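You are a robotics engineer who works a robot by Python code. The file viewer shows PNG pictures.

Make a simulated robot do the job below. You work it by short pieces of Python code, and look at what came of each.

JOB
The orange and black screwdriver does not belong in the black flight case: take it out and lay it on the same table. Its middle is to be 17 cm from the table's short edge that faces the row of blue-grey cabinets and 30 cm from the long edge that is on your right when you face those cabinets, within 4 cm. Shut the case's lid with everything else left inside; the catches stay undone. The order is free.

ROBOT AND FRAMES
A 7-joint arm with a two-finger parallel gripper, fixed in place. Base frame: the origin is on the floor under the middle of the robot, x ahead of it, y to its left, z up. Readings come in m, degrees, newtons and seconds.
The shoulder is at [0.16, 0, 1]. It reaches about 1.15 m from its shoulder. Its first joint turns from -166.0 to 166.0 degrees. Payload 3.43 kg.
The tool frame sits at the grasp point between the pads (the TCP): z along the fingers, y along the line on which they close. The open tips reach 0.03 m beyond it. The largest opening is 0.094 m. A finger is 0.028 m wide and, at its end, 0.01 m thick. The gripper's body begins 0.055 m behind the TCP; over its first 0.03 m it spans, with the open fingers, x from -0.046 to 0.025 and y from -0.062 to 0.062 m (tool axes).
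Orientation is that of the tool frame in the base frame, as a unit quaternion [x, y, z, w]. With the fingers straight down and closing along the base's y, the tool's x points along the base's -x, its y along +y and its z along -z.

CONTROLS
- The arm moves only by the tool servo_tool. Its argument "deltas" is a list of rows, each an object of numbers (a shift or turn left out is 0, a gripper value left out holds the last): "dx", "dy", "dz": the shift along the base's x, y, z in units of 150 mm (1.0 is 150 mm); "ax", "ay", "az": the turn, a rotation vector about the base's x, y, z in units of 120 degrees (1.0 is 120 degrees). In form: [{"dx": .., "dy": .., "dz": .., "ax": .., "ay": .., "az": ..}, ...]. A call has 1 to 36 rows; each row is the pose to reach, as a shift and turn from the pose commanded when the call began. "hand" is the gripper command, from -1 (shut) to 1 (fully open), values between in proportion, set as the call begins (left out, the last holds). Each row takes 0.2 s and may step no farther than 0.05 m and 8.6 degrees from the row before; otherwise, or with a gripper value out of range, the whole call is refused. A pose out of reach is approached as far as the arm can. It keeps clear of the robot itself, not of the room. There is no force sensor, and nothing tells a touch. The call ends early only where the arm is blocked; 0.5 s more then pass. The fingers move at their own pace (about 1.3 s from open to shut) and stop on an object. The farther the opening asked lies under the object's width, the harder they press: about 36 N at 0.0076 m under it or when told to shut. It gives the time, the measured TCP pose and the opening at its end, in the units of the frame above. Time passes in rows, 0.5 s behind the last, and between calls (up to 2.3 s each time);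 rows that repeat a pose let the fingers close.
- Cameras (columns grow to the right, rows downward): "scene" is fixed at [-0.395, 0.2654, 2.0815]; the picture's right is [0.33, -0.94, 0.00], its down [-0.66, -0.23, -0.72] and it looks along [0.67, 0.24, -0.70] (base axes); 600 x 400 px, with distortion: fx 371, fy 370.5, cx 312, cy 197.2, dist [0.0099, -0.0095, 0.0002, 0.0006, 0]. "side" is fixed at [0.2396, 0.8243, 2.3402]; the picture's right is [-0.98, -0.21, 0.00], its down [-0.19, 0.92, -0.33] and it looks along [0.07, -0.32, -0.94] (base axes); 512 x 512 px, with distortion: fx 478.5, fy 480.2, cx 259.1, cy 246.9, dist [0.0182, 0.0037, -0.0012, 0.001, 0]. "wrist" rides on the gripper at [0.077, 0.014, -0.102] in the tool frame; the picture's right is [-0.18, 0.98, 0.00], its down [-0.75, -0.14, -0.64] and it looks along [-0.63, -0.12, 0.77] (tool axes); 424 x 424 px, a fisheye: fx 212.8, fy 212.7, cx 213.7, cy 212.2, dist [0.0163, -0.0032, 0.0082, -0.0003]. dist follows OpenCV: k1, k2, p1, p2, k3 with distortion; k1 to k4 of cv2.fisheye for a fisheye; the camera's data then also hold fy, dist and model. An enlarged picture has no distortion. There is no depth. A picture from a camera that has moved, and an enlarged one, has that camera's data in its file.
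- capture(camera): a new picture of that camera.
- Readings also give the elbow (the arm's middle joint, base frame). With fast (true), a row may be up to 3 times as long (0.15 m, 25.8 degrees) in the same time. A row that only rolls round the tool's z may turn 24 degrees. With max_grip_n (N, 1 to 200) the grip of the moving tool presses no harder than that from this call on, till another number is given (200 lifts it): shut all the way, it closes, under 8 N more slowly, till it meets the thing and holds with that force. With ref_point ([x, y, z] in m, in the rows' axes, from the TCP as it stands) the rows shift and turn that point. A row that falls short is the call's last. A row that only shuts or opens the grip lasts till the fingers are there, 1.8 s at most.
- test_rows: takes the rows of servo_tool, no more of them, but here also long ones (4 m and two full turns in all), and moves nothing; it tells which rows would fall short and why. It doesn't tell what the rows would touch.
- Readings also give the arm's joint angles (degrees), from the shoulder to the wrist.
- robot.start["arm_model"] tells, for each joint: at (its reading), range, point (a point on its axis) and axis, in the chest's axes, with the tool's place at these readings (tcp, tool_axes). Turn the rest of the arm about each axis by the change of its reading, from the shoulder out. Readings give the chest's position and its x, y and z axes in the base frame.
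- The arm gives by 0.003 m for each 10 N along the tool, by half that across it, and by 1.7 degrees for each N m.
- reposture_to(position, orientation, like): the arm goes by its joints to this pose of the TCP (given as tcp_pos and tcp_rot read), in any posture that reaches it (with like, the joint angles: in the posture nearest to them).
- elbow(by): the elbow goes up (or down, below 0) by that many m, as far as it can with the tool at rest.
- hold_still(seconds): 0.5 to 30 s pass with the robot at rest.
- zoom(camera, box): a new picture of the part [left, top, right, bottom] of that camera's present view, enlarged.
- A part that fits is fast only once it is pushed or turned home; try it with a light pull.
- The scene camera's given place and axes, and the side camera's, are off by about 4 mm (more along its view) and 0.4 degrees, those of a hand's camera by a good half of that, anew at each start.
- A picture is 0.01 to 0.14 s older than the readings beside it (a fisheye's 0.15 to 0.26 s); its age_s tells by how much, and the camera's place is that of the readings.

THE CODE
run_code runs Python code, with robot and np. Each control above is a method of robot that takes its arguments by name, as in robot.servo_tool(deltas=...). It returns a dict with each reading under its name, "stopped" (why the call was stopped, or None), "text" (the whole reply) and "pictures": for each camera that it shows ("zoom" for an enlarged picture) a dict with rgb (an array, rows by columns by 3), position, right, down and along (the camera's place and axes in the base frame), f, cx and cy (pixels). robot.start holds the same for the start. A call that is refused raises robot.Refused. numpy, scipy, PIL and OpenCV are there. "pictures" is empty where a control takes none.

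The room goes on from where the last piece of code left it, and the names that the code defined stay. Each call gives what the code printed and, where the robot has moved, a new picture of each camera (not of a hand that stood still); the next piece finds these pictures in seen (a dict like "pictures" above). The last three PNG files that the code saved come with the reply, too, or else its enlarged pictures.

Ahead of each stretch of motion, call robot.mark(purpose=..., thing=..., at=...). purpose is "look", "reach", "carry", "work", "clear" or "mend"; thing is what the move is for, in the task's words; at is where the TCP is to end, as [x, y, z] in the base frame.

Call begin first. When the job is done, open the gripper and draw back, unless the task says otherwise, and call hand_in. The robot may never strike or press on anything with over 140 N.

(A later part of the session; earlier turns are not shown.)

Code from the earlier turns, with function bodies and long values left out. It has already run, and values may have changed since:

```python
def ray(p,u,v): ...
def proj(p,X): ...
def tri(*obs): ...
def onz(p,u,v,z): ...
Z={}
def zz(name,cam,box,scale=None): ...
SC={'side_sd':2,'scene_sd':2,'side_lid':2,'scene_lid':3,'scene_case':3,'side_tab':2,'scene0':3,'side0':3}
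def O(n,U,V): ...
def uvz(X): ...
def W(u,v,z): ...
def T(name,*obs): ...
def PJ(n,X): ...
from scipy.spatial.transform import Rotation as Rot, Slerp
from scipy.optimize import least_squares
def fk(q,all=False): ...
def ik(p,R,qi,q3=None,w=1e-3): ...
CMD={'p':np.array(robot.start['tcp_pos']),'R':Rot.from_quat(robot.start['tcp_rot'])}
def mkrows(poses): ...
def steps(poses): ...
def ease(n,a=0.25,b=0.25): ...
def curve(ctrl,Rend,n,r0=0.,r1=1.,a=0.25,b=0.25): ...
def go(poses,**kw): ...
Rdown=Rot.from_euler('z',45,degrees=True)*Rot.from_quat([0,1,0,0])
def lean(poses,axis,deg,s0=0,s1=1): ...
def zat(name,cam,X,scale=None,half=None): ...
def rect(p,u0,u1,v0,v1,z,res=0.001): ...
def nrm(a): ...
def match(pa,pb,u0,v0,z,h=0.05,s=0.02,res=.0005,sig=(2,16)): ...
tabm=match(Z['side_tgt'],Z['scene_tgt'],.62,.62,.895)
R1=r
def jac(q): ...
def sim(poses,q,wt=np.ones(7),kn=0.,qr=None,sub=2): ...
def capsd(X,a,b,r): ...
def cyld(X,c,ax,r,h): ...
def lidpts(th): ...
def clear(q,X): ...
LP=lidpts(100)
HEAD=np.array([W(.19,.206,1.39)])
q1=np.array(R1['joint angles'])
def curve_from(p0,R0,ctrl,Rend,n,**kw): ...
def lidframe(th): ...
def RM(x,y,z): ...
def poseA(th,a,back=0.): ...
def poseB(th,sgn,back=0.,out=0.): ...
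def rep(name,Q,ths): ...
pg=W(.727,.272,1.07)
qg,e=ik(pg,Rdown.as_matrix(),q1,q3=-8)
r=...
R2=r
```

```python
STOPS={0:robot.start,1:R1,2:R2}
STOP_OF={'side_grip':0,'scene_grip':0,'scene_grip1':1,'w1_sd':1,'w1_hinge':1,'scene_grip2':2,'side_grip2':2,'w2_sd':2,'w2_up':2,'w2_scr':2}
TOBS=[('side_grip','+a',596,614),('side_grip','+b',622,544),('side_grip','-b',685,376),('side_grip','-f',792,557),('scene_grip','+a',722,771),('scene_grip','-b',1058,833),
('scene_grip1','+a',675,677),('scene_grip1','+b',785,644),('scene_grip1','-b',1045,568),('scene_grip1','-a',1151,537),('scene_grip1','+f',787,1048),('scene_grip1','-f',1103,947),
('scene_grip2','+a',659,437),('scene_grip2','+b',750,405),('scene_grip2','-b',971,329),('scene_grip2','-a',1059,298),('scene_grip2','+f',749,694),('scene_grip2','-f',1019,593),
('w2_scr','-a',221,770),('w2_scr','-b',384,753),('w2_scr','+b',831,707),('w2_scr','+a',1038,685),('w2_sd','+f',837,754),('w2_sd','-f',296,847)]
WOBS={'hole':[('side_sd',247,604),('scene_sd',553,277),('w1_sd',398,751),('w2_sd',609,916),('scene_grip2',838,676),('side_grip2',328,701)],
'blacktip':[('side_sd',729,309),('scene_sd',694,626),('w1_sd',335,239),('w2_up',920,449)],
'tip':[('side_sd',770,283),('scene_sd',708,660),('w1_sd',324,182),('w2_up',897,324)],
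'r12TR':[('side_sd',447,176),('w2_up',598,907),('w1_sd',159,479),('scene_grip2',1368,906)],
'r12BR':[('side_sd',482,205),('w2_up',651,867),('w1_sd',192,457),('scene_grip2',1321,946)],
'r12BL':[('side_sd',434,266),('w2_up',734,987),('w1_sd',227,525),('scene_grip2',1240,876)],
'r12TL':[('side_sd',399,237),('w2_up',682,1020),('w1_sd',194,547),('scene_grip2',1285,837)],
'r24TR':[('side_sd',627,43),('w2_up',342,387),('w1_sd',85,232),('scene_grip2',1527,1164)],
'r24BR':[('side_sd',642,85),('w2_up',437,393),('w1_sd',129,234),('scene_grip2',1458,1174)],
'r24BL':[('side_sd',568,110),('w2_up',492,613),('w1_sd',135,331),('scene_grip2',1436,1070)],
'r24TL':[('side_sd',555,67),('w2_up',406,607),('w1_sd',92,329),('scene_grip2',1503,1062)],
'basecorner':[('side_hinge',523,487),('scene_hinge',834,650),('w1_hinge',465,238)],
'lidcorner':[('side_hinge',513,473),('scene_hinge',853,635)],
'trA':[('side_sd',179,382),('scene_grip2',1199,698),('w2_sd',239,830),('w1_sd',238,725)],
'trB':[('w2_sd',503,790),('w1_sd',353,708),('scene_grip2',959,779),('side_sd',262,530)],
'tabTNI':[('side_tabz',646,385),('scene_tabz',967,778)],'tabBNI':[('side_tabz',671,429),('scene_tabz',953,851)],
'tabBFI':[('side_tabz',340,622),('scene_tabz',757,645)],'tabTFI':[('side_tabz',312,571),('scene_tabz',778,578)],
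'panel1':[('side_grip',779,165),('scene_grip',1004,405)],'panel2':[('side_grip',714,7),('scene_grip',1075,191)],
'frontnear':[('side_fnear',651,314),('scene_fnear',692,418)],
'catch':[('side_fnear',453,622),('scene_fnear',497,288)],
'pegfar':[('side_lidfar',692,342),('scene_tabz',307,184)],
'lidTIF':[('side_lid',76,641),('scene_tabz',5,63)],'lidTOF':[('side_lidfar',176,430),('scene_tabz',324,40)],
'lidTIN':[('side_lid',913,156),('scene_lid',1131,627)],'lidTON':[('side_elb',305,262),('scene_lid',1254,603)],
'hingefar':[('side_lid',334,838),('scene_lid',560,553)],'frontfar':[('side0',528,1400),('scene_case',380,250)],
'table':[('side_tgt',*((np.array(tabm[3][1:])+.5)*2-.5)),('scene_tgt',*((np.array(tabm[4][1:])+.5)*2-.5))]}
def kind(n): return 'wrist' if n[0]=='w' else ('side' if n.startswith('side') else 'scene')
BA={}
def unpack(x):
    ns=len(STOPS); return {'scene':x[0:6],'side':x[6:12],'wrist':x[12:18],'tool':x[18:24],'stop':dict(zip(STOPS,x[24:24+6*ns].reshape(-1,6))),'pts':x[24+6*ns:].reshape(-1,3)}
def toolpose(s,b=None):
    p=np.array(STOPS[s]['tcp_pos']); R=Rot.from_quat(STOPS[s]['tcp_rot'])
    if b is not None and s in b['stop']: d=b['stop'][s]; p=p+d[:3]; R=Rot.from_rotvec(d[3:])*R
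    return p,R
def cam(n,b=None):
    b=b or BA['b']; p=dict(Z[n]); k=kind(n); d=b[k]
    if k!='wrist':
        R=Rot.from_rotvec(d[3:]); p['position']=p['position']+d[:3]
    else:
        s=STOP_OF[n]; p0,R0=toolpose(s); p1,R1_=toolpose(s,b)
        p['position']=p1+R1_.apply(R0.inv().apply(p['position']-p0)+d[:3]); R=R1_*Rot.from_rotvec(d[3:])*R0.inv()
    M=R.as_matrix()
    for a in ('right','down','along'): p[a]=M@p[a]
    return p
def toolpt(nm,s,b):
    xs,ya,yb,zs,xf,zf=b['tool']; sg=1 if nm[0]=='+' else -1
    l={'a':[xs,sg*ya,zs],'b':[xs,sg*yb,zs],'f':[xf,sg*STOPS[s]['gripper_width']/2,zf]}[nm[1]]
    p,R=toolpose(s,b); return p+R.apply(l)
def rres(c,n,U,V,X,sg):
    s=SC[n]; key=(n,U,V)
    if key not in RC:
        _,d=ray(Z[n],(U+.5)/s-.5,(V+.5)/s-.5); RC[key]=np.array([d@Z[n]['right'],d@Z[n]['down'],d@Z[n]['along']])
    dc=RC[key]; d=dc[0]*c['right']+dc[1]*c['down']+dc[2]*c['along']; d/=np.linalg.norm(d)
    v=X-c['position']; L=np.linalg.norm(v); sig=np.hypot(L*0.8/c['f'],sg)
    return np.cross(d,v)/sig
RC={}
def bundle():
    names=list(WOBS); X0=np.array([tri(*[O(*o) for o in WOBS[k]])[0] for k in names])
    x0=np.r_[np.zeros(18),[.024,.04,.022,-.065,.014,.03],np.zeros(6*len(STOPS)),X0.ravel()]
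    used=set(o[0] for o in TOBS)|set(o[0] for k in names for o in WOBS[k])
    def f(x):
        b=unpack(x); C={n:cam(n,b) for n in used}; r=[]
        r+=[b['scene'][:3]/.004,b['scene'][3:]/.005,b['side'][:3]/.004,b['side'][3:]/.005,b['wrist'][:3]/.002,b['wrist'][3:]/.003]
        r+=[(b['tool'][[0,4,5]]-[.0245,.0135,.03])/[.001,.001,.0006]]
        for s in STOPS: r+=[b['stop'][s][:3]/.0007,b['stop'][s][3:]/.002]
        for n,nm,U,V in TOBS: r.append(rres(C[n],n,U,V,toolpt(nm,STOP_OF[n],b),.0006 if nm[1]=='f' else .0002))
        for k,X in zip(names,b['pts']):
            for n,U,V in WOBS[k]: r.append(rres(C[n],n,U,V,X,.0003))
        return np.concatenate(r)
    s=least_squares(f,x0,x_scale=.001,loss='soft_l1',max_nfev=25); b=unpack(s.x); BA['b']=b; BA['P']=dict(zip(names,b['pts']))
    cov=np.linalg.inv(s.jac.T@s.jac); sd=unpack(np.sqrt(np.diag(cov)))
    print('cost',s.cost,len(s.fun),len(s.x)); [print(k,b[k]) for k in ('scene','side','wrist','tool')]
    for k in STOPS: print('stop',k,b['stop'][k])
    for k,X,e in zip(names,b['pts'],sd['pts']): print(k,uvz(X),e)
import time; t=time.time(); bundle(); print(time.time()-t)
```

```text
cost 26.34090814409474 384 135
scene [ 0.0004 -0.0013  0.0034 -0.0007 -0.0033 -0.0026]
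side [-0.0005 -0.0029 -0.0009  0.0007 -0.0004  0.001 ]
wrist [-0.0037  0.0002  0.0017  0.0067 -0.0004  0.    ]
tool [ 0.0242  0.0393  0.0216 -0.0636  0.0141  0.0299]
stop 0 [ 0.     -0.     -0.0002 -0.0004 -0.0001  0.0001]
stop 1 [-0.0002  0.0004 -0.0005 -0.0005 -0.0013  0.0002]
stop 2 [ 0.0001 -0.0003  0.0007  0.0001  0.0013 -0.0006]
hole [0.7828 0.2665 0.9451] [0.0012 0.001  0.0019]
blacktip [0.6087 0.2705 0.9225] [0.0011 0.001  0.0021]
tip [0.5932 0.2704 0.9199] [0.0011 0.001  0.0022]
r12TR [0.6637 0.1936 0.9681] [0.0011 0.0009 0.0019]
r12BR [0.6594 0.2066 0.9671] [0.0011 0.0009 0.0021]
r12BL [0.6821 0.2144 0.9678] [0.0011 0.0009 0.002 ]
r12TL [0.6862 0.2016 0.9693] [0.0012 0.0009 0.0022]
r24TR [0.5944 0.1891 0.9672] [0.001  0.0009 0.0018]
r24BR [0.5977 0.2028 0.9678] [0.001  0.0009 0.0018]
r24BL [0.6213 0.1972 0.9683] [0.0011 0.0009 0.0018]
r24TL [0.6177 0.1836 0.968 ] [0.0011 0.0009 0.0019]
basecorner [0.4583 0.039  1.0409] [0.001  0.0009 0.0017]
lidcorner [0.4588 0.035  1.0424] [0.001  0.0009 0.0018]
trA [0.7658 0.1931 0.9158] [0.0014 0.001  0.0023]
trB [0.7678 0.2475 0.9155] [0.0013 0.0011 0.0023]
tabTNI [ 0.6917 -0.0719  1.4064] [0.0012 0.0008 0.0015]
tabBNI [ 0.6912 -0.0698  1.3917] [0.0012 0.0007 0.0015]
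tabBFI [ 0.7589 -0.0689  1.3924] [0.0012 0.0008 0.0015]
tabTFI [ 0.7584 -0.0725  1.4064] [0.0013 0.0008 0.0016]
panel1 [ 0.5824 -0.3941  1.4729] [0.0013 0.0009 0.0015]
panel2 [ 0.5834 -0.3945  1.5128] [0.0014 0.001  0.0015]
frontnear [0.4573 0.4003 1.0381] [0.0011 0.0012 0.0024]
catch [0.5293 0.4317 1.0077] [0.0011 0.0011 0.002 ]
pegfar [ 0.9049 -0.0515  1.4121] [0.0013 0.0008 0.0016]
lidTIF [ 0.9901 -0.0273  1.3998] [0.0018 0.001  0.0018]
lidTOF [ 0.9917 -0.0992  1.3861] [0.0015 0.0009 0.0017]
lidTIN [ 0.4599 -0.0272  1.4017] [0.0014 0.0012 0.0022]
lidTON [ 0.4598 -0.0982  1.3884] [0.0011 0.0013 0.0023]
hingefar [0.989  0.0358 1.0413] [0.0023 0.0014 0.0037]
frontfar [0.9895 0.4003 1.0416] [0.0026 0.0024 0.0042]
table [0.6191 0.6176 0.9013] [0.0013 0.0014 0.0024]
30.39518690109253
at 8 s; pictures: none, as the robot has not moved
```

```python
pgr=W(.7275,.269,.9475)
robot.mark(purpose='reach',thing='orange and black screwdriver',at=[float(x) for x in pgr])
pth=curve([W(.7275,.269,1.02),pgr],Rdown,7,a=.3,b=.6); print(steps(pth))
Q=sim(pth,R2['joint angles']); print([min(clear(q,LP).values()) for q in Q])
r=go(pth)
if r['stopped'] is None and np.linalg.norm(np.array(r['tcp_pos'])-pgr)<.003:
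    r=go([(pgr,Rdown)],hand=-1,max_grip_n=25)
    R3=r; STOPS[3]=r
    zz('w3','wrist',[120,30,310,260],3); SC['w3']=3; STOP_OF['w3']=3
    zat('scene_grip3','scene',pgr+[0,0,.02],scale=3); STOP_OF['scene_grip3']=3
```

```text
(np.float64(0.026008875560076365), np.float64(0.0))
[0.056, 0.055, 0.053, 0.051, 0.05, 0.05, 0.049]
t: 9.9
tcp_pos: [0.3228, 0.7033, 0.9467]
tcp_rot: [-0.383, 0.924, 0.001, -0.001]
gripper_width: 0.0548
joint angles: [-80.5, 37.4, -5.4, 87.5, 4.2, 55.3, 28.8]
elbow: [0.2184, 0.3319, 1.3716]
joints allow a turn about the tool's z of: [180.0, -240.0]
chest position: [0.1615, 0.0008, 0.9979]
chest axes: [[1.0, 0.0, -0.0004], [0.0, 1.0, -0.0002], [0.0004, 0.0002, 1.0]]
stopped None uvz [0.7256 0.2691 0.9467] err [-0.0014 -0.0013 -0.0008] ang [0.062  0.1497 0.0282] elbow uvz [0.3891 0.0803 1.3716]
t: 11.7
tcp_pos: [0.3228, 0.7031, 0.9471]
tcp_rot: [-0.383, 0.924, 0.002, -0.001]
gripper_width: 0.0314
joint angles: [-80.4, 37.3, -5.3, 87.5, 4.2, 55.3, 28.8]
elbow: [0.2218, 0.3295, 1.3685]
joints allow a turn about the tool's z of: [180.0, -240.0]
chest position: [0.1614, 0.0006, 0.9979]
chest axes: [[1.0, 0.0, -0.0003], [0.0, 1.0, 0.0], [0.0003, 0.0, 1.0]]
stopped None uvz [0.7254 0.2689 0.9471] err [-0.0014 -0.0015 -0.0004] ang [0.1678 0.1935 0.0282] elbow uvz [0.3898 0.0762 1.3685]
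w3 (424, 424, 3) {'position': array([0.2581, 0.6611, 1.0493]), 'right': array([-0.5648,  0.8252,  0.0048]), 'down': array([0.6366, 0.432 , 0.6388]), 'along': array([ 0.5251,  0.3637, -0.7693]), 'f': 285.4, 'cx': 208.7, 'cy': 353.9, 'age_s': 0.22}
at 12 s; pictures: scene, wrist, side, w3.png, scene_grip3.png
```

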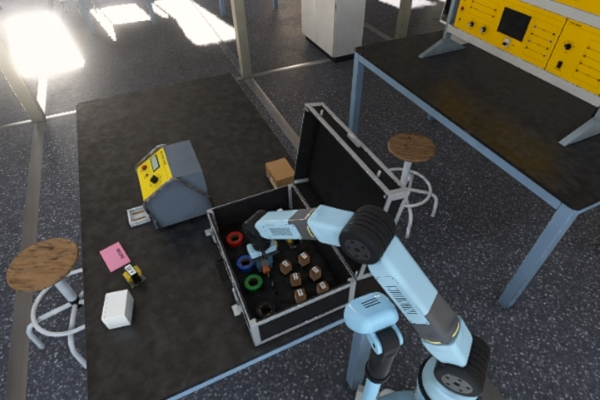

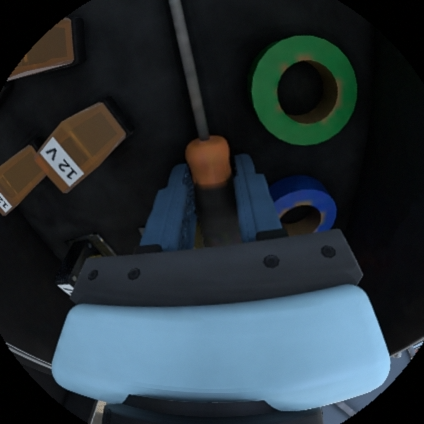

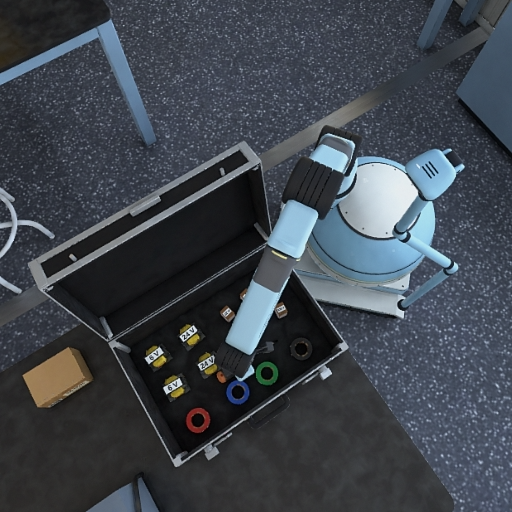

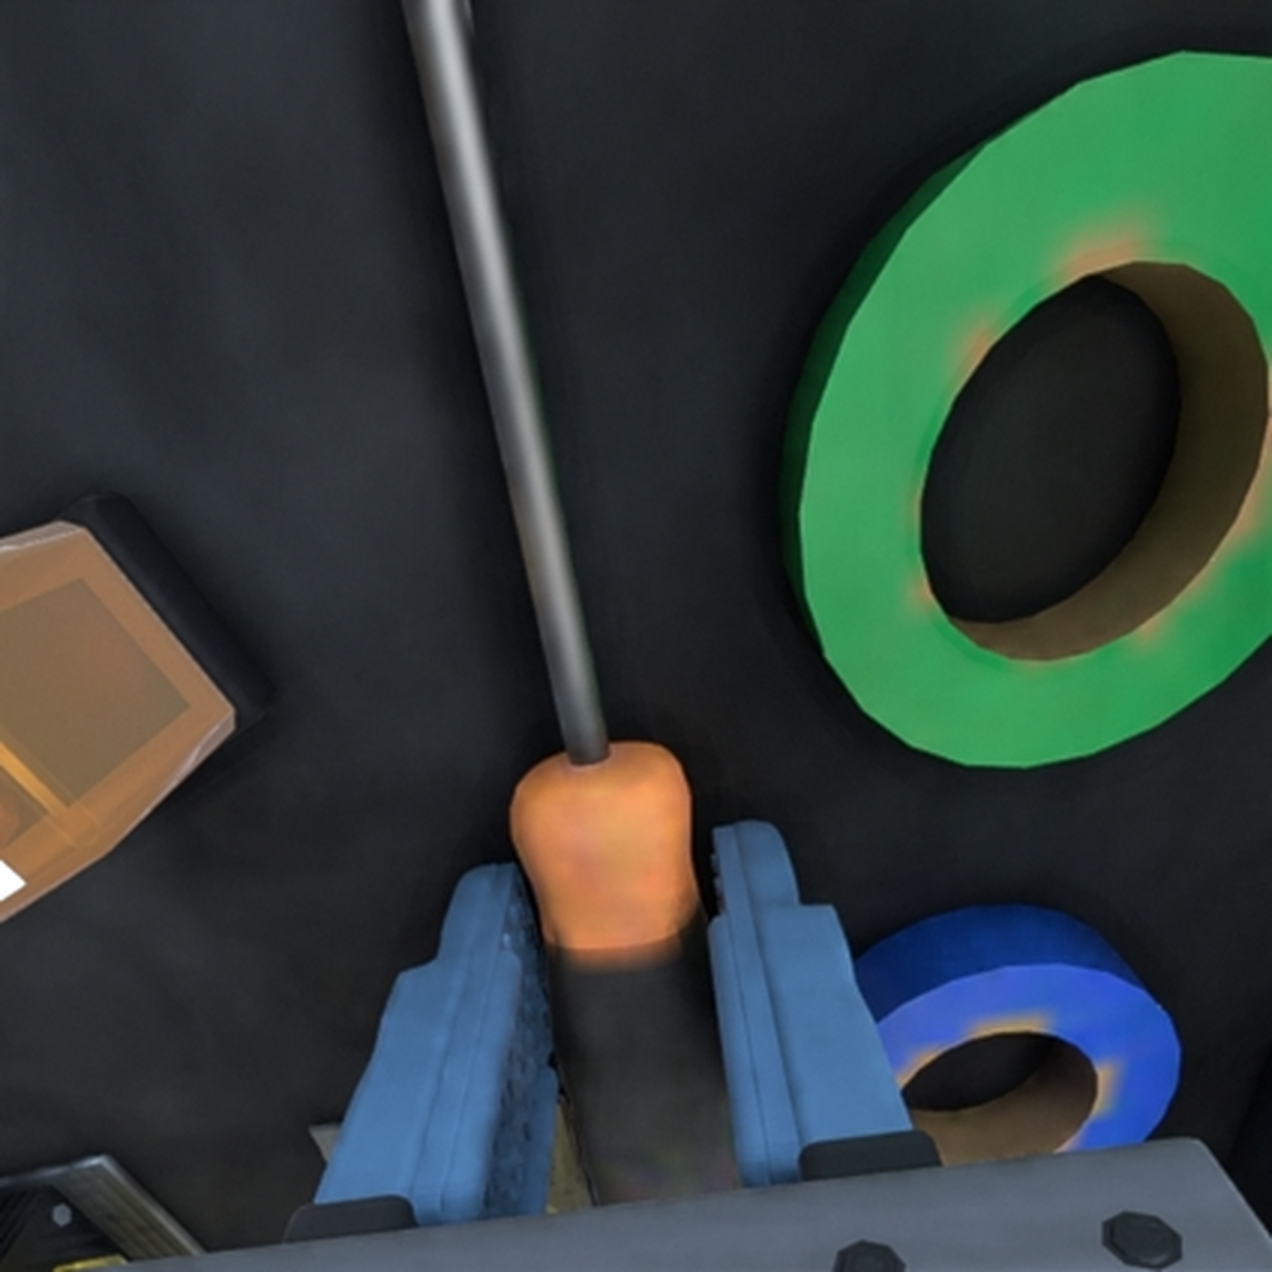

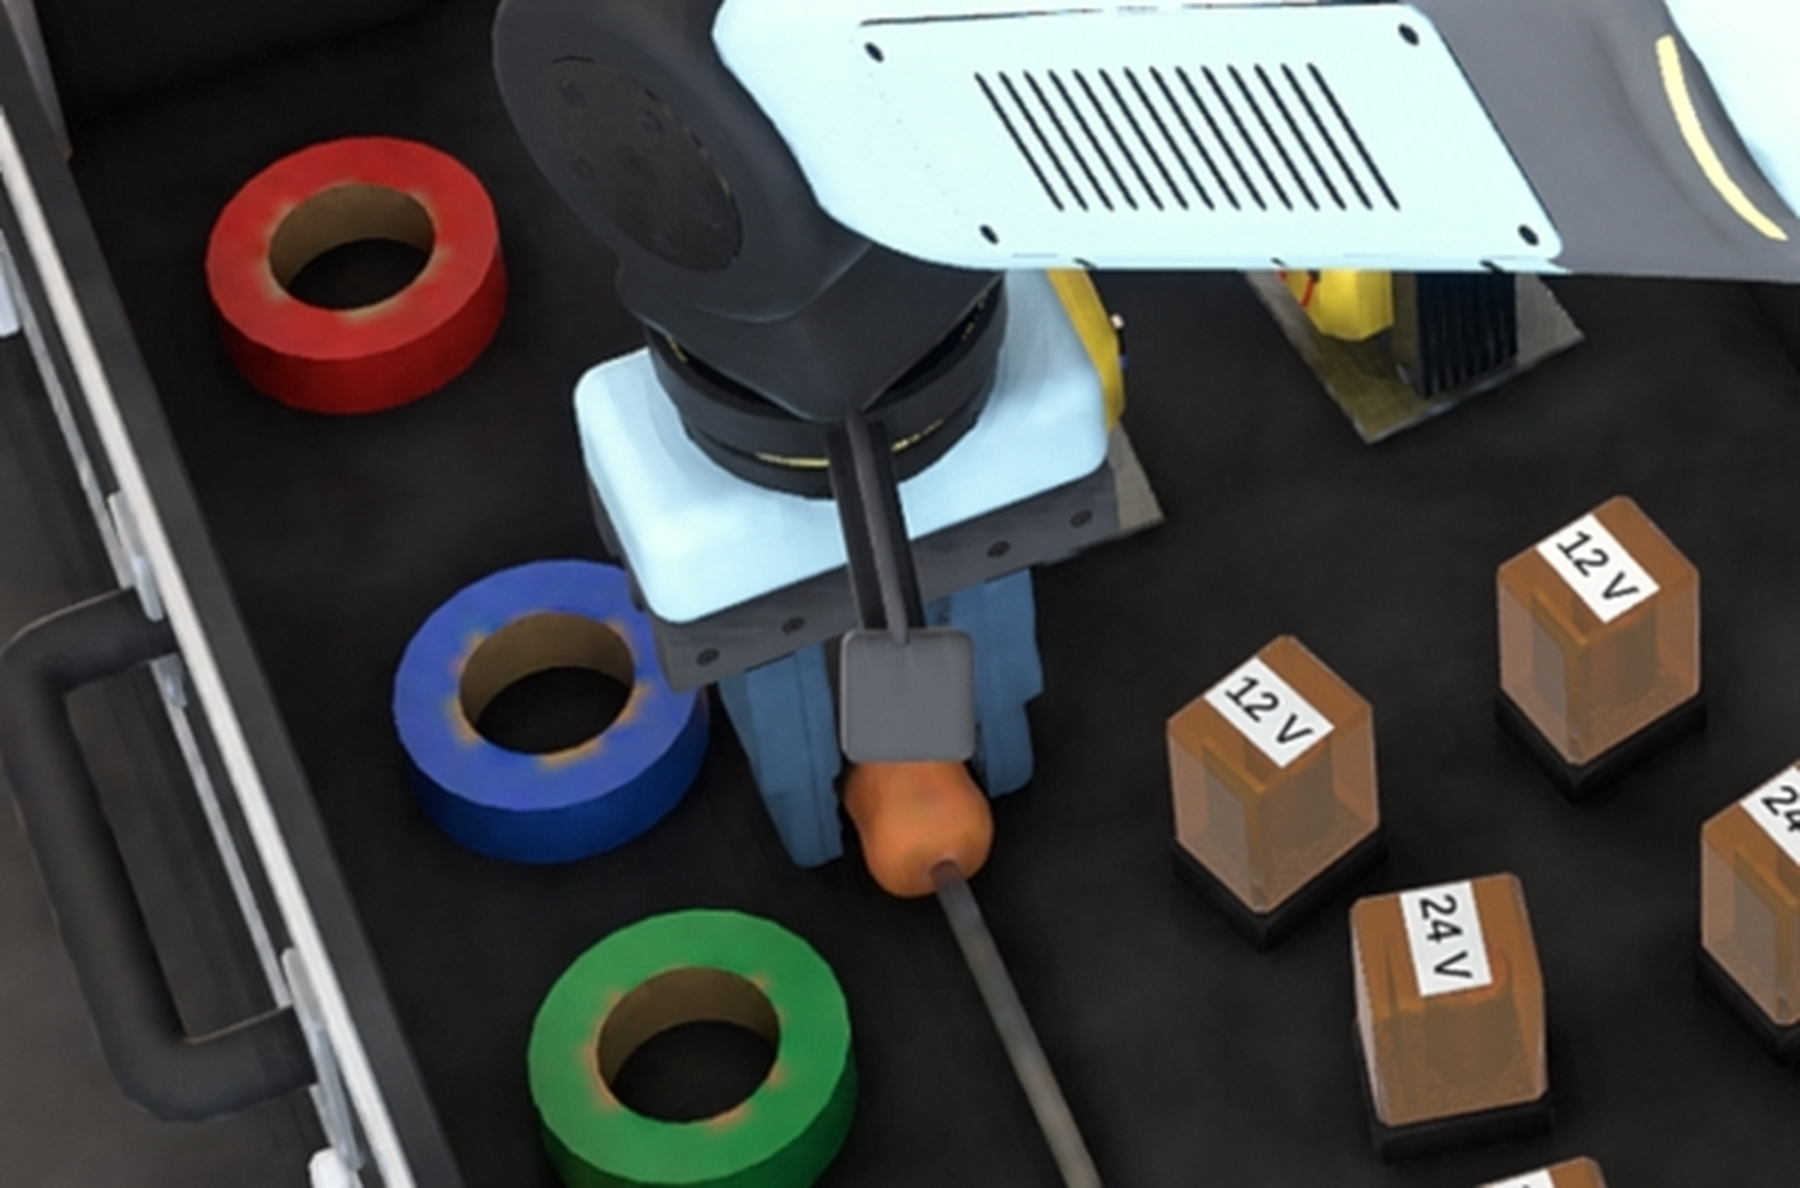

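```python
def OC(n,U,V):
    s=SC[n]; return (cam(n),(U+.5)/s-.5,(V+.5)/s-.5)
print('table',match(cam('side_tgt'),cam('scene_tgt'),.62,.62,.9)[:3])
for uv in [(.60,.245),(.70,.12),(.86,.28),(.56,.26)]:
    print('floor',uv,match(cam('side_sd'),cam('scene_sd'),*uv,.913,h=.015,s=.006)[:3],match(cam('w2_up'),cam('scene_sd'),*uv,.913,h=.015,s=.006)[:3])
SC['scene_top']=3
for n,U,V in [('side_tab',400,407),('side_tab',600,692),('side_tab',770,940),('side_fnear',645,335),('side_fnear',1023,875),('scene_tl',377,10),('scene_tl',403,600),('scene_tl',427,1180),('scene_top',477,1180),('scene_top',457,700),('scene_tl',940,1170),('side_lid',0,912),('side_lid',230,773)]:
    print(n,U,V,uvz(onz(*OC(n,U,V),.9)))
for nm,o,z in [('whitebox',('scene_tl',708,690),.9),('whitebox',('scene_tl',566,720),.9),('18V',('scene_tl',808,385),.9),('case bottom',('scene_fnear',740,653),.9)]:
    print(nm,uvz(onz(*OC(*o),z)))
print('butt',uvz(onz(*OC('side_sd',222,640),.932)),'tip',uvz(BA['P']['tip']))
```

```text
table (array([0.62  , 0.6199, 0.9007]), [0.0, 0.0], np.float32(0.9180849))
floor (0.6, 0.245) (array([0.6001, 0.2455, 0.9143]), [0.0003, 0.0003], np.float32(0.9560184)) (array([0.6003, 0.2454, 0.9141]), [0.0003, 0.0003], np.float32(0.9348941))
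floor (0.7, 0.12) (array([0.6995, 0.1169, 0.9084]), [0.0022, 0.0022], np.float32(0.13446492)) (array([0.7016, 0.1138, 0.9023]), [0.0006, 0.0006], np.float32(0.16357827))
floor (0.86, 0.28) (array([0.8602, 0.2802, 0.9108]), [0.0004, 0.0004], np.float32(0.74363977)) (array([0.8211, 0.281 , 0.9574]), [0.0024, 0.0024], np.float32(1.0))
floor (0.56, 0.26) (array([0.56  , 0.2601, 0.9137]), [0.0, 0.0], np.float32(0.9716603)) (array([0.5621, 0.258 , 0.9198]), [0.0027, 0.0027], np.float32(0.36159572))
side_tab 400 407 [0.43   0.4201 0.9   ]
side_tab 600 692 [0.4302 0.6594 0.9   ]
side_tab 770 940 [0.4327 0.8488 0.9   ]
side_fnear 645 335 [0.4308 0.4033 0.9   ]
side_fnear 1023 875 [0.4311 0.5564 0.9   ]
scene_tl 377 10 [1.3009 0.8957 0.9   ]
scene_tl 403 600 [0.8366 0.8957 0.9   ]
scene_tl 427 1180 [0.5245 0.8962 0.9   ]
scene_top 477 1180 [1.4553 0.8956 0.9   ]
scene_top 457 700 [2.2101 0.8947 0.9   ]
scene_tl 940 1170 [0.4301 0.6897 0.9   ]
side_lid 0 912 [ 1.2576 -0.0956  0.9   ]
side_lid 230 773 [ 1.0606 -0.096   0.9   ]
whitebox [0.7141 0.7565 0.9   ]
whitebox [0.7282 0.8234 0.9   ]
18V [0.8828 0.684  0.9   ]
case bottom [0.4604 0.4009 0.9   ]
butt [0.7951 0.2698 0.932 ] tip [0.5932 0.2704 0.9199]
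at 12 s; pictures: none, as the robot has not moved
```

```python
ppl=W(.6245,.596,.9343)
robot.mark(purpose='carry',thing='orange and black screwdriver',at=[float(x) for x in ppl])
pth=curve([W(.7275,.271,1.02),W(.724,.275,1.13),W(.68,.42,1.17),W(.627,.59,1.11),W(.6245,.596,1.01),ppl],Rdown,24,a=.25,b=.4); print(steps(pth))
for p,R in pth: print(uvz(p))
Q=sim(pth,R3['joint angles']); print(min(min(clear(q,LP).values()) for q in Q),min(min(clear(q,HEAD).values()) for q in Q))
tr=robot.test_rows(deltas=mkrows(pth))['text']; print(tr)
if 'every row is in reach' in tr:
    r=go(pth); R4=r; STOPS[4]=r
    zz('w4','wrist',[120,30,310,260],3); SC['w4']=3; STOP_OF['w4']=4
    zat('scene_grip4','scene',ppl+[-.02,-.02,0],scale=3); STOP_OF['scene_grip4']=4
    zat('side_grip4','side',ppl+[-.02,-.02,.03]); STOP_OF['side_grip4']=4
```

```text
(np.float64(0.0349039688371629), np.float64(0.0))
[0.7275 0.2691 0.9521]
[0.7275 0.2695 0.9655]
[0.7273 0.2703 0.9867]
[0.7267 0.2719 1.0143]
[0.7254 0.2754 1.0463]
[0.7226 0.2833 1.0797]
[0.7173 0.299  1.1103]
[0.7093 0.3241 1.1329]
[0.6998 0.3548 1.1465]
[0.6898 0.3875 1.1528]
[0.6795 0.4209 1.1535]
[0.6693 0.454  1.1497]
[0.6592 0.4865 1.1417]
[0.6495 0.5176 1.1291]
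[0.6406 0.5461 1.1113]
[0.6333 0.5692 1.0872]
[0.6286 0.5837 1.0582]
[0.6262 0.591  1.0287]
[0.6252 0.5941 1.0016]
[0.6247 0.5954 0.9783]
[0.6246 0.5958 0.9594]
[0.6245 0.596  0.9456]
[0.6245 0.596  0.9371]
[0.6245 0.596  0.9343]
0.051 0.099
every row is in reach
t: 17.0
tcp_pos: [0.0199, 0.8628, 0.9339]
tcp_rot: [-0.382, 0.924, 0.0, 0.0]
gripper_width: 0.0314
joint angles: [-100.9, 57.1, -4.1, 50.7, 3.7, 72.3, 52.5]
elbow: [0.0788, 0.4315, 1.2337]
joints allow a turn about the tool's z of: [130.0, -240.0]
chest position: [0.1613, 0.0008, 0.9979]
chest axes: [[1.0, 0.0, -0.0002], [0.0, 1.0, -0.0002], [0.0002, 0.0002, 1.0]]
stopped None uvz [0.6242 0.596  0.9339] err [-0.0003 -0.0002 -0.0004] ang [ 0.      0.     -0.0776] elbow uvz [0.3608 0.2494 1.2337]
w4 (424, 424, 3) {'position': array([-0.0459,  0.8195,  1.0356]), 'right': array([-0.5645,  0.8255,  0.0017]), 'down': array([0.6338, 0.4321, 0.6416]), 'along': array([ 0.5289,  0.3632, -0.7671]), 'f': 285.4, 'cx': 208.7, 'cy': 353.9, 'age_s': 0.218}
at 17 s; pictures: scene, wrist, side, w4.png, scene_grip4.png, side_grip4.png
```

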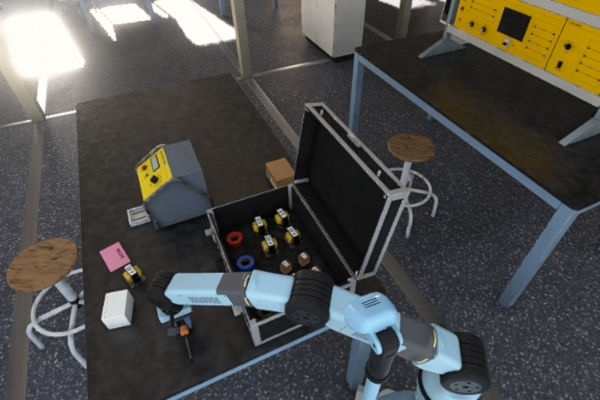

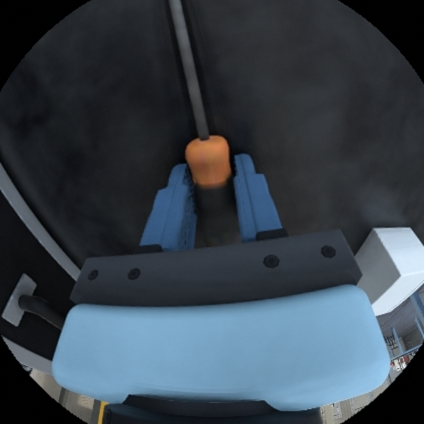

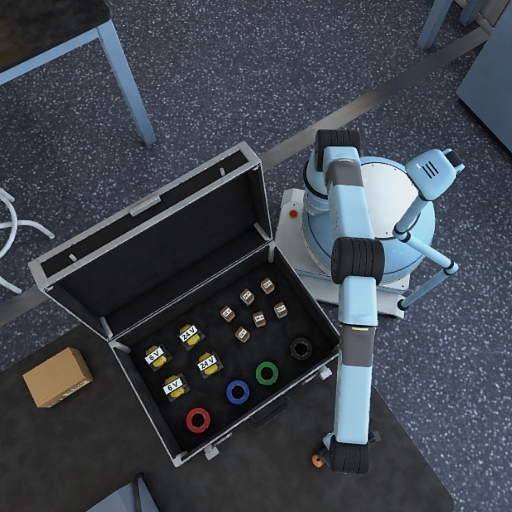

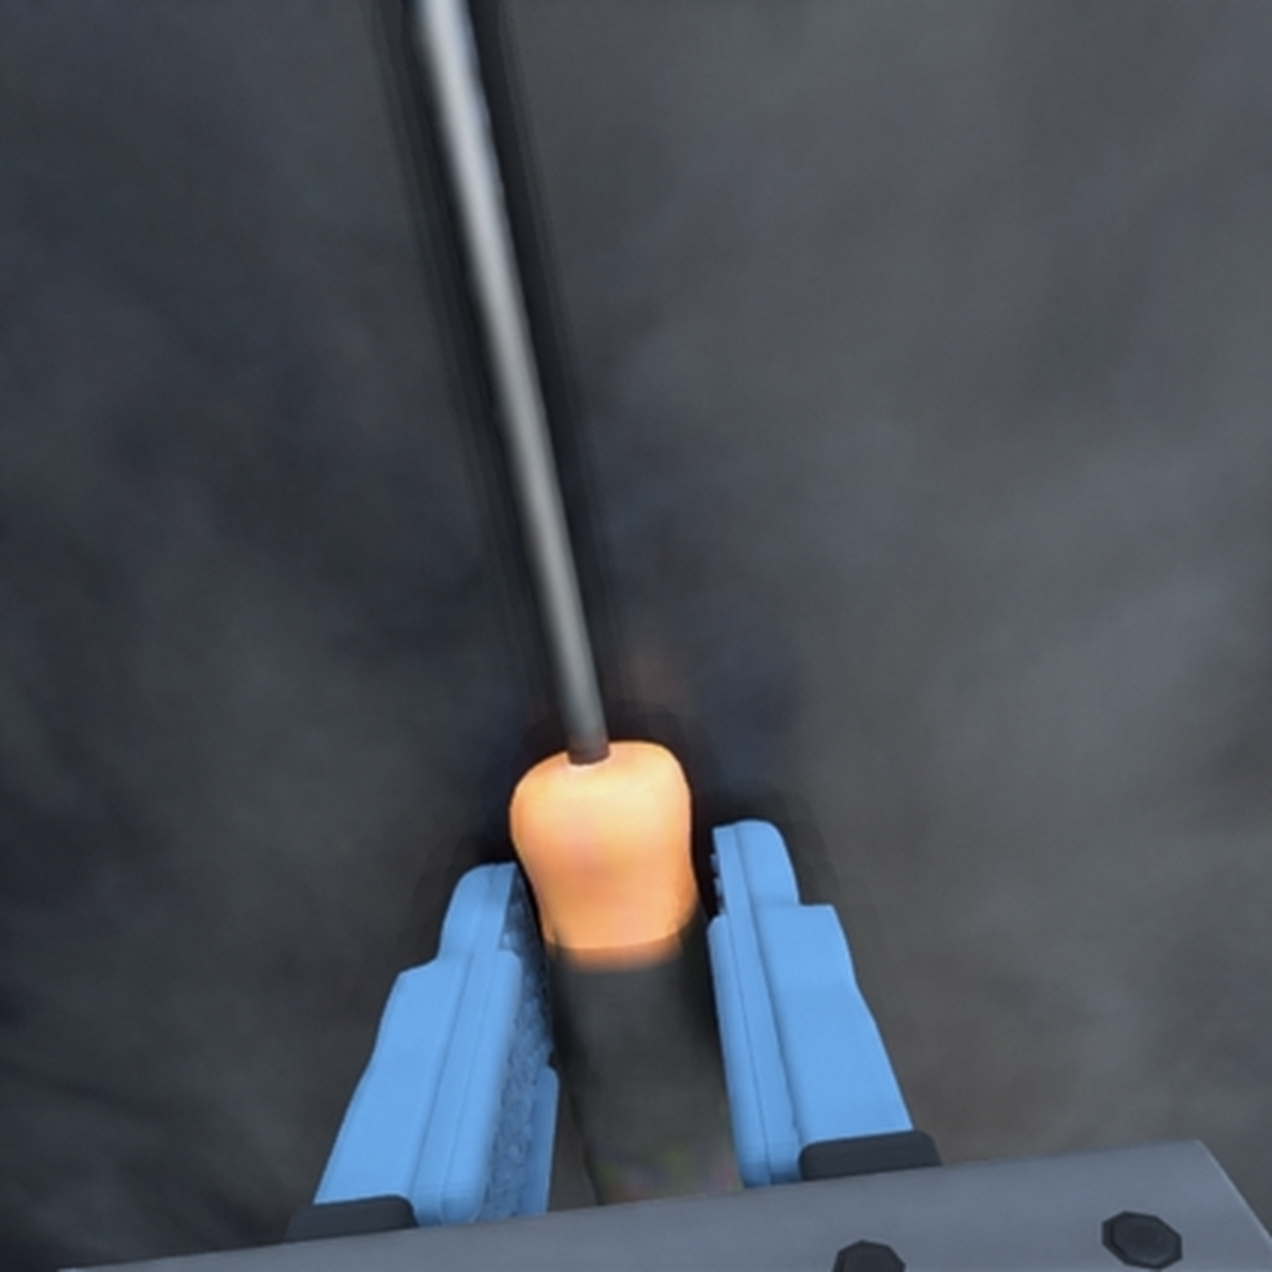

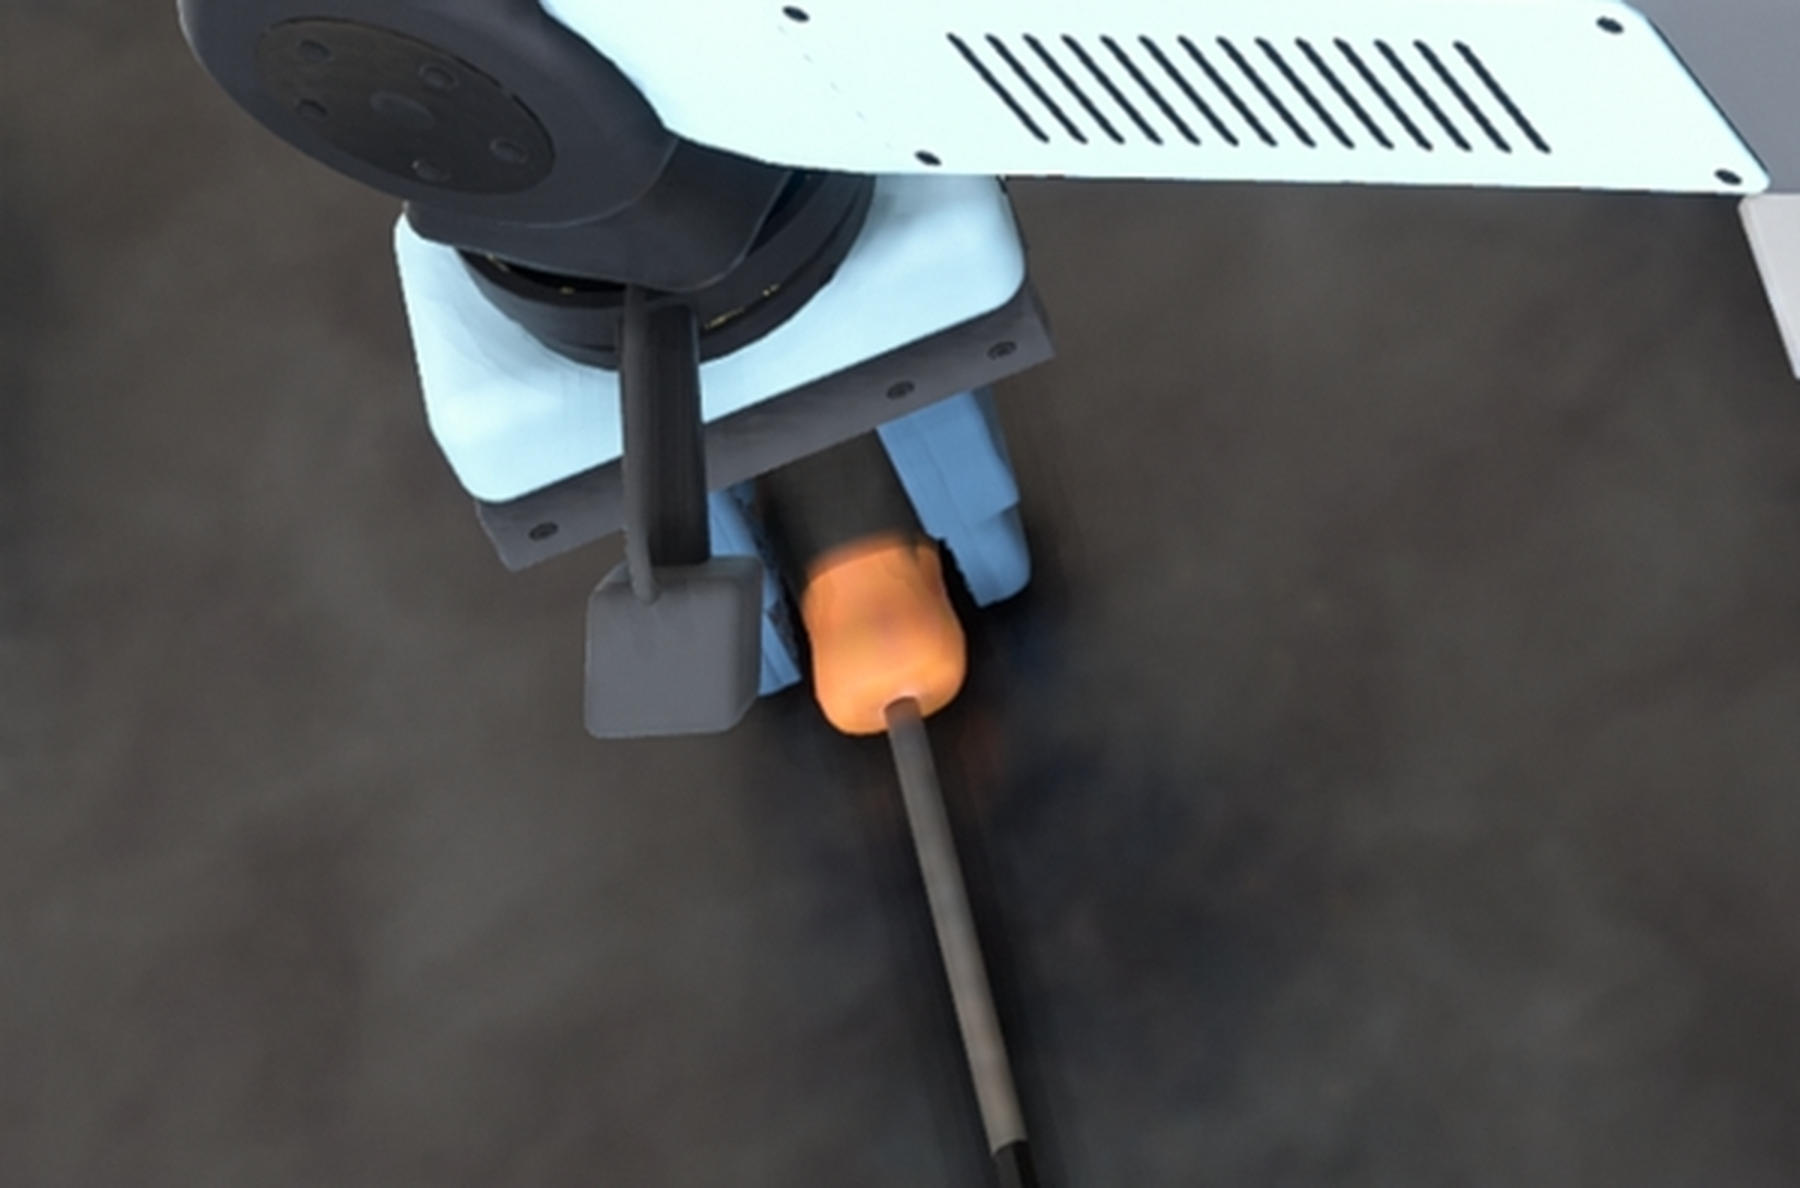

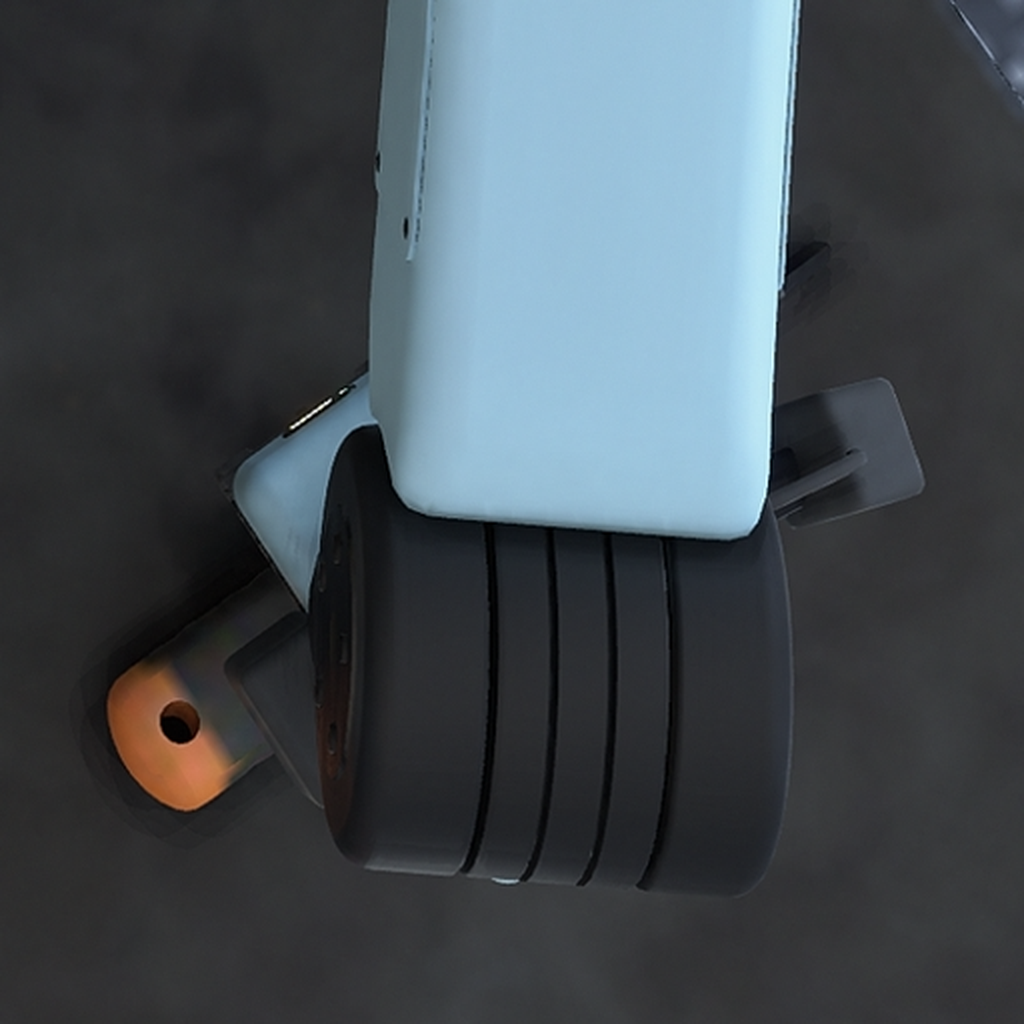

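```python
TOBS+=[('scene_grip3','+a',708,656),('scene_grip3','+b',794,624),('scene_grip3','-b',999,549),('scene_grip3','-a',1081,518),
('scene_grip4','+a',543,530),('scene_grip4','-b',900,390),('scene_grip4','-a',1002,350),('scene_grip4','-f',981,607),('scene_grip4','+f',800,683),
('w3','+f',712,828),('w3','-f',514,863)]
WOBS['r12BR'].append(('w3',25,884)); WOBS['trA'].append(('w3',309,1127))
WOBS['blacktip4']=[('scene_grip4',1009,1146),('side_grip4',781,288)][:1]+[] if False else None; del WOBS['blacktip4']
bundle()
for uv in [(.57,.55),(.57,.645),(.60,.66)]:
    print(uv,match(cam('w4'),cam('scene_tgt'),*uv,.9,h=.02,s=.006)[:3],match(cam('w4'),cam('side_tgt'),*uv,.9,h=.02,s=.006)[:3])
for uv in [(.62,.25),(.63,.30),(.65,.245)]:
    print(uv,match(cam('w3'),cam('scene_sd'),*uv,.913,h=.01,s=.004)[:3])
```

```text
cost 137.39586181111048 435 147
scene [-0.0005 -0.0017  0.0024 -0.0011 -0.0045 -0.002 ]
side [-0.0014 -0.0024 -0.0013  0.0003 -0.0014  0.0011]
wrist [-0.0032  0.0002  0.0012  0.0073 -0.001   0.0006]
tool [ 0.0242  0.0394  0.0216 -0.0639  0.0139  0.0299]
stop 0 [ 0.0002 -0.     -0.0001 -0.0005 -0.      0.0001]
stop 1 [-0.0001  0.0004 -0.0013  0.0001 -0.0024  0.0007]
stop 2 [ 0.0006 -0.0002 -0.0002  0.0013 -0.      0.0003]
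stop 3 [-0.0008 -0.0004  0.002  -0.001   0.0008 -0.0018]
stop 4 [ 0.0001  0.0004  0.0002 -0.0005  0.0004 -0.0001]
hole [0.7831 0.266  0.9444] [0.0011 0.0009 0.0017]
blacktip [0.609  0.27   0.9216] [0.001  0.0009 0.002 ]
tip [0.5934 0.2698 0.9191] [0.001  0.0009 0.0021]
r12TR [0.6639 0.193  0.9674] [0.001  0.0008 0.0017]
r12BR [0.6601 0.2062 0.9668] [0.0012 0.0008 0.002 ]
r12BL [0.6823 0.2139 0.9671] [0.0011 0.0008 0.0018]
r12TL [0.6864 0.2011 0.9685] [0.0011 0.0008 0.002 ]
r24TR [0.5946 0.1886 0.9665] [0.001  0.0008 0.0016]
r24BR [0.5979 0.2023 0.967 ] [0.001  0.0008 0.0017]
r24BL [0.6215 0.1966 0.9676] [0.001  0.0008 0.0017]
r24TL [0.6179 0.183  0.9673] [0.001  0.0008 0.0017]
basecorner [0.4585 0.0384 1.0403] [0.001  0.0007 0.0017]
lidcorner [0.4589 0.0344 1.0419] [0.001  0.0008 0.0018]
trA [0.7661 0.1929 0.9161] [0.0013 0.0009 0.0019]
trB [0.7682 0.2469 0.9146] [0.0013 0.001  0.0021]
tabTNI [ 0.6918 -0.072   1.4063] [0.0012 0.0007 0.0015]
tabBNI [ 0.6913 -0.07    1.3915] [0.0012 0.0007 0.0015]
tabBFI [ 0.759  -0.069   1.3922] [0.0012 0.0007 0.0015]
tabTFI [ 0.7585 -0.0726  1.4063] [0.0013 0.0008 0.0015]
panel1 [ 0.5825 -0.3942  1.4732] [0.0013 0.0009 0.0015]
panel2 [ 0.5835 -0.3945  1.5131] [0.0014 0.0009 0.0015]
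frontnear [0.4574 0.3998 1.037 ] [0.001  0.0011 0.0025]
catch [0.5294 0.4312 1.0065] [0.0009 0.0009 0.0019]
pegfar [ 0.9051 -0.0515  1.4121] [0.0013 0.0008 0.0015]
lidTIF [ 0.9902 -0.0273  1.3998] [0.0019 0.001  0.0018]
lidTOF [ 0.9919 -0.0992  1.3862] [0.0014 0.0008 0.0017]
lidTIN [ 0.4599 -0.0274  1.4013] [0.0014 0.0011 0.0022]
lidTON [ 0.4598 -0.0984  1.3881] [0.0011 0.0013 0.0023]
hingefar [0.9893 0.0355 1.0411] [0.0023 0.0013 0.0037]
frontfar [0.9898 0.4001 1.0408] [0.0026 0.0023 0.0041]
table [0.6192 0.6172 0.8997] [0.0011 0.0012 0.0022]
(0.57, 0.55) (array([0.5701, 0.549 , 0.8974]), [0.0003, 0.0003], np.float32(0.77598)) (array([0.5703, 0.5488, 0.8975]), [0.0001, 0.0001], np.float32(0.8043655))
(0.57, 0.645) (array([0.5701, 0.6448, 0.8983]), [0.0006, 0.0006], np.float32(0.90278935)) (array([0.5694, 0.6436, 0.9045]), [0.0003, 0.0003], np.float32(0.8700581))
(0.6, 0.66) (array([0.6005, 0.6604, 0.8975]), [0.0006, 0.0006], np.float32(0.8536254)) (array([0.5988, 0.6589, 0.9032]), [0.0, 0.0], np.float32(0.8472222))
(0.62, 0.25) (array([0.619 , 0.2491, 0.9088]), [0.0002, 0.0002], np.float32(0.4537211))
(0.63, 0.3) (array([0.6298, 0.299 , 0.9137]), [0.001, 0.001], np.float32(0.3949503))
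(0.65, 0.245) (array([0.6501, 0.2441, 0.9124]), [0.0007, 0.0007], np.float32(0.93911415))
at 17 s; pictures: none, as the robot has not moved
```

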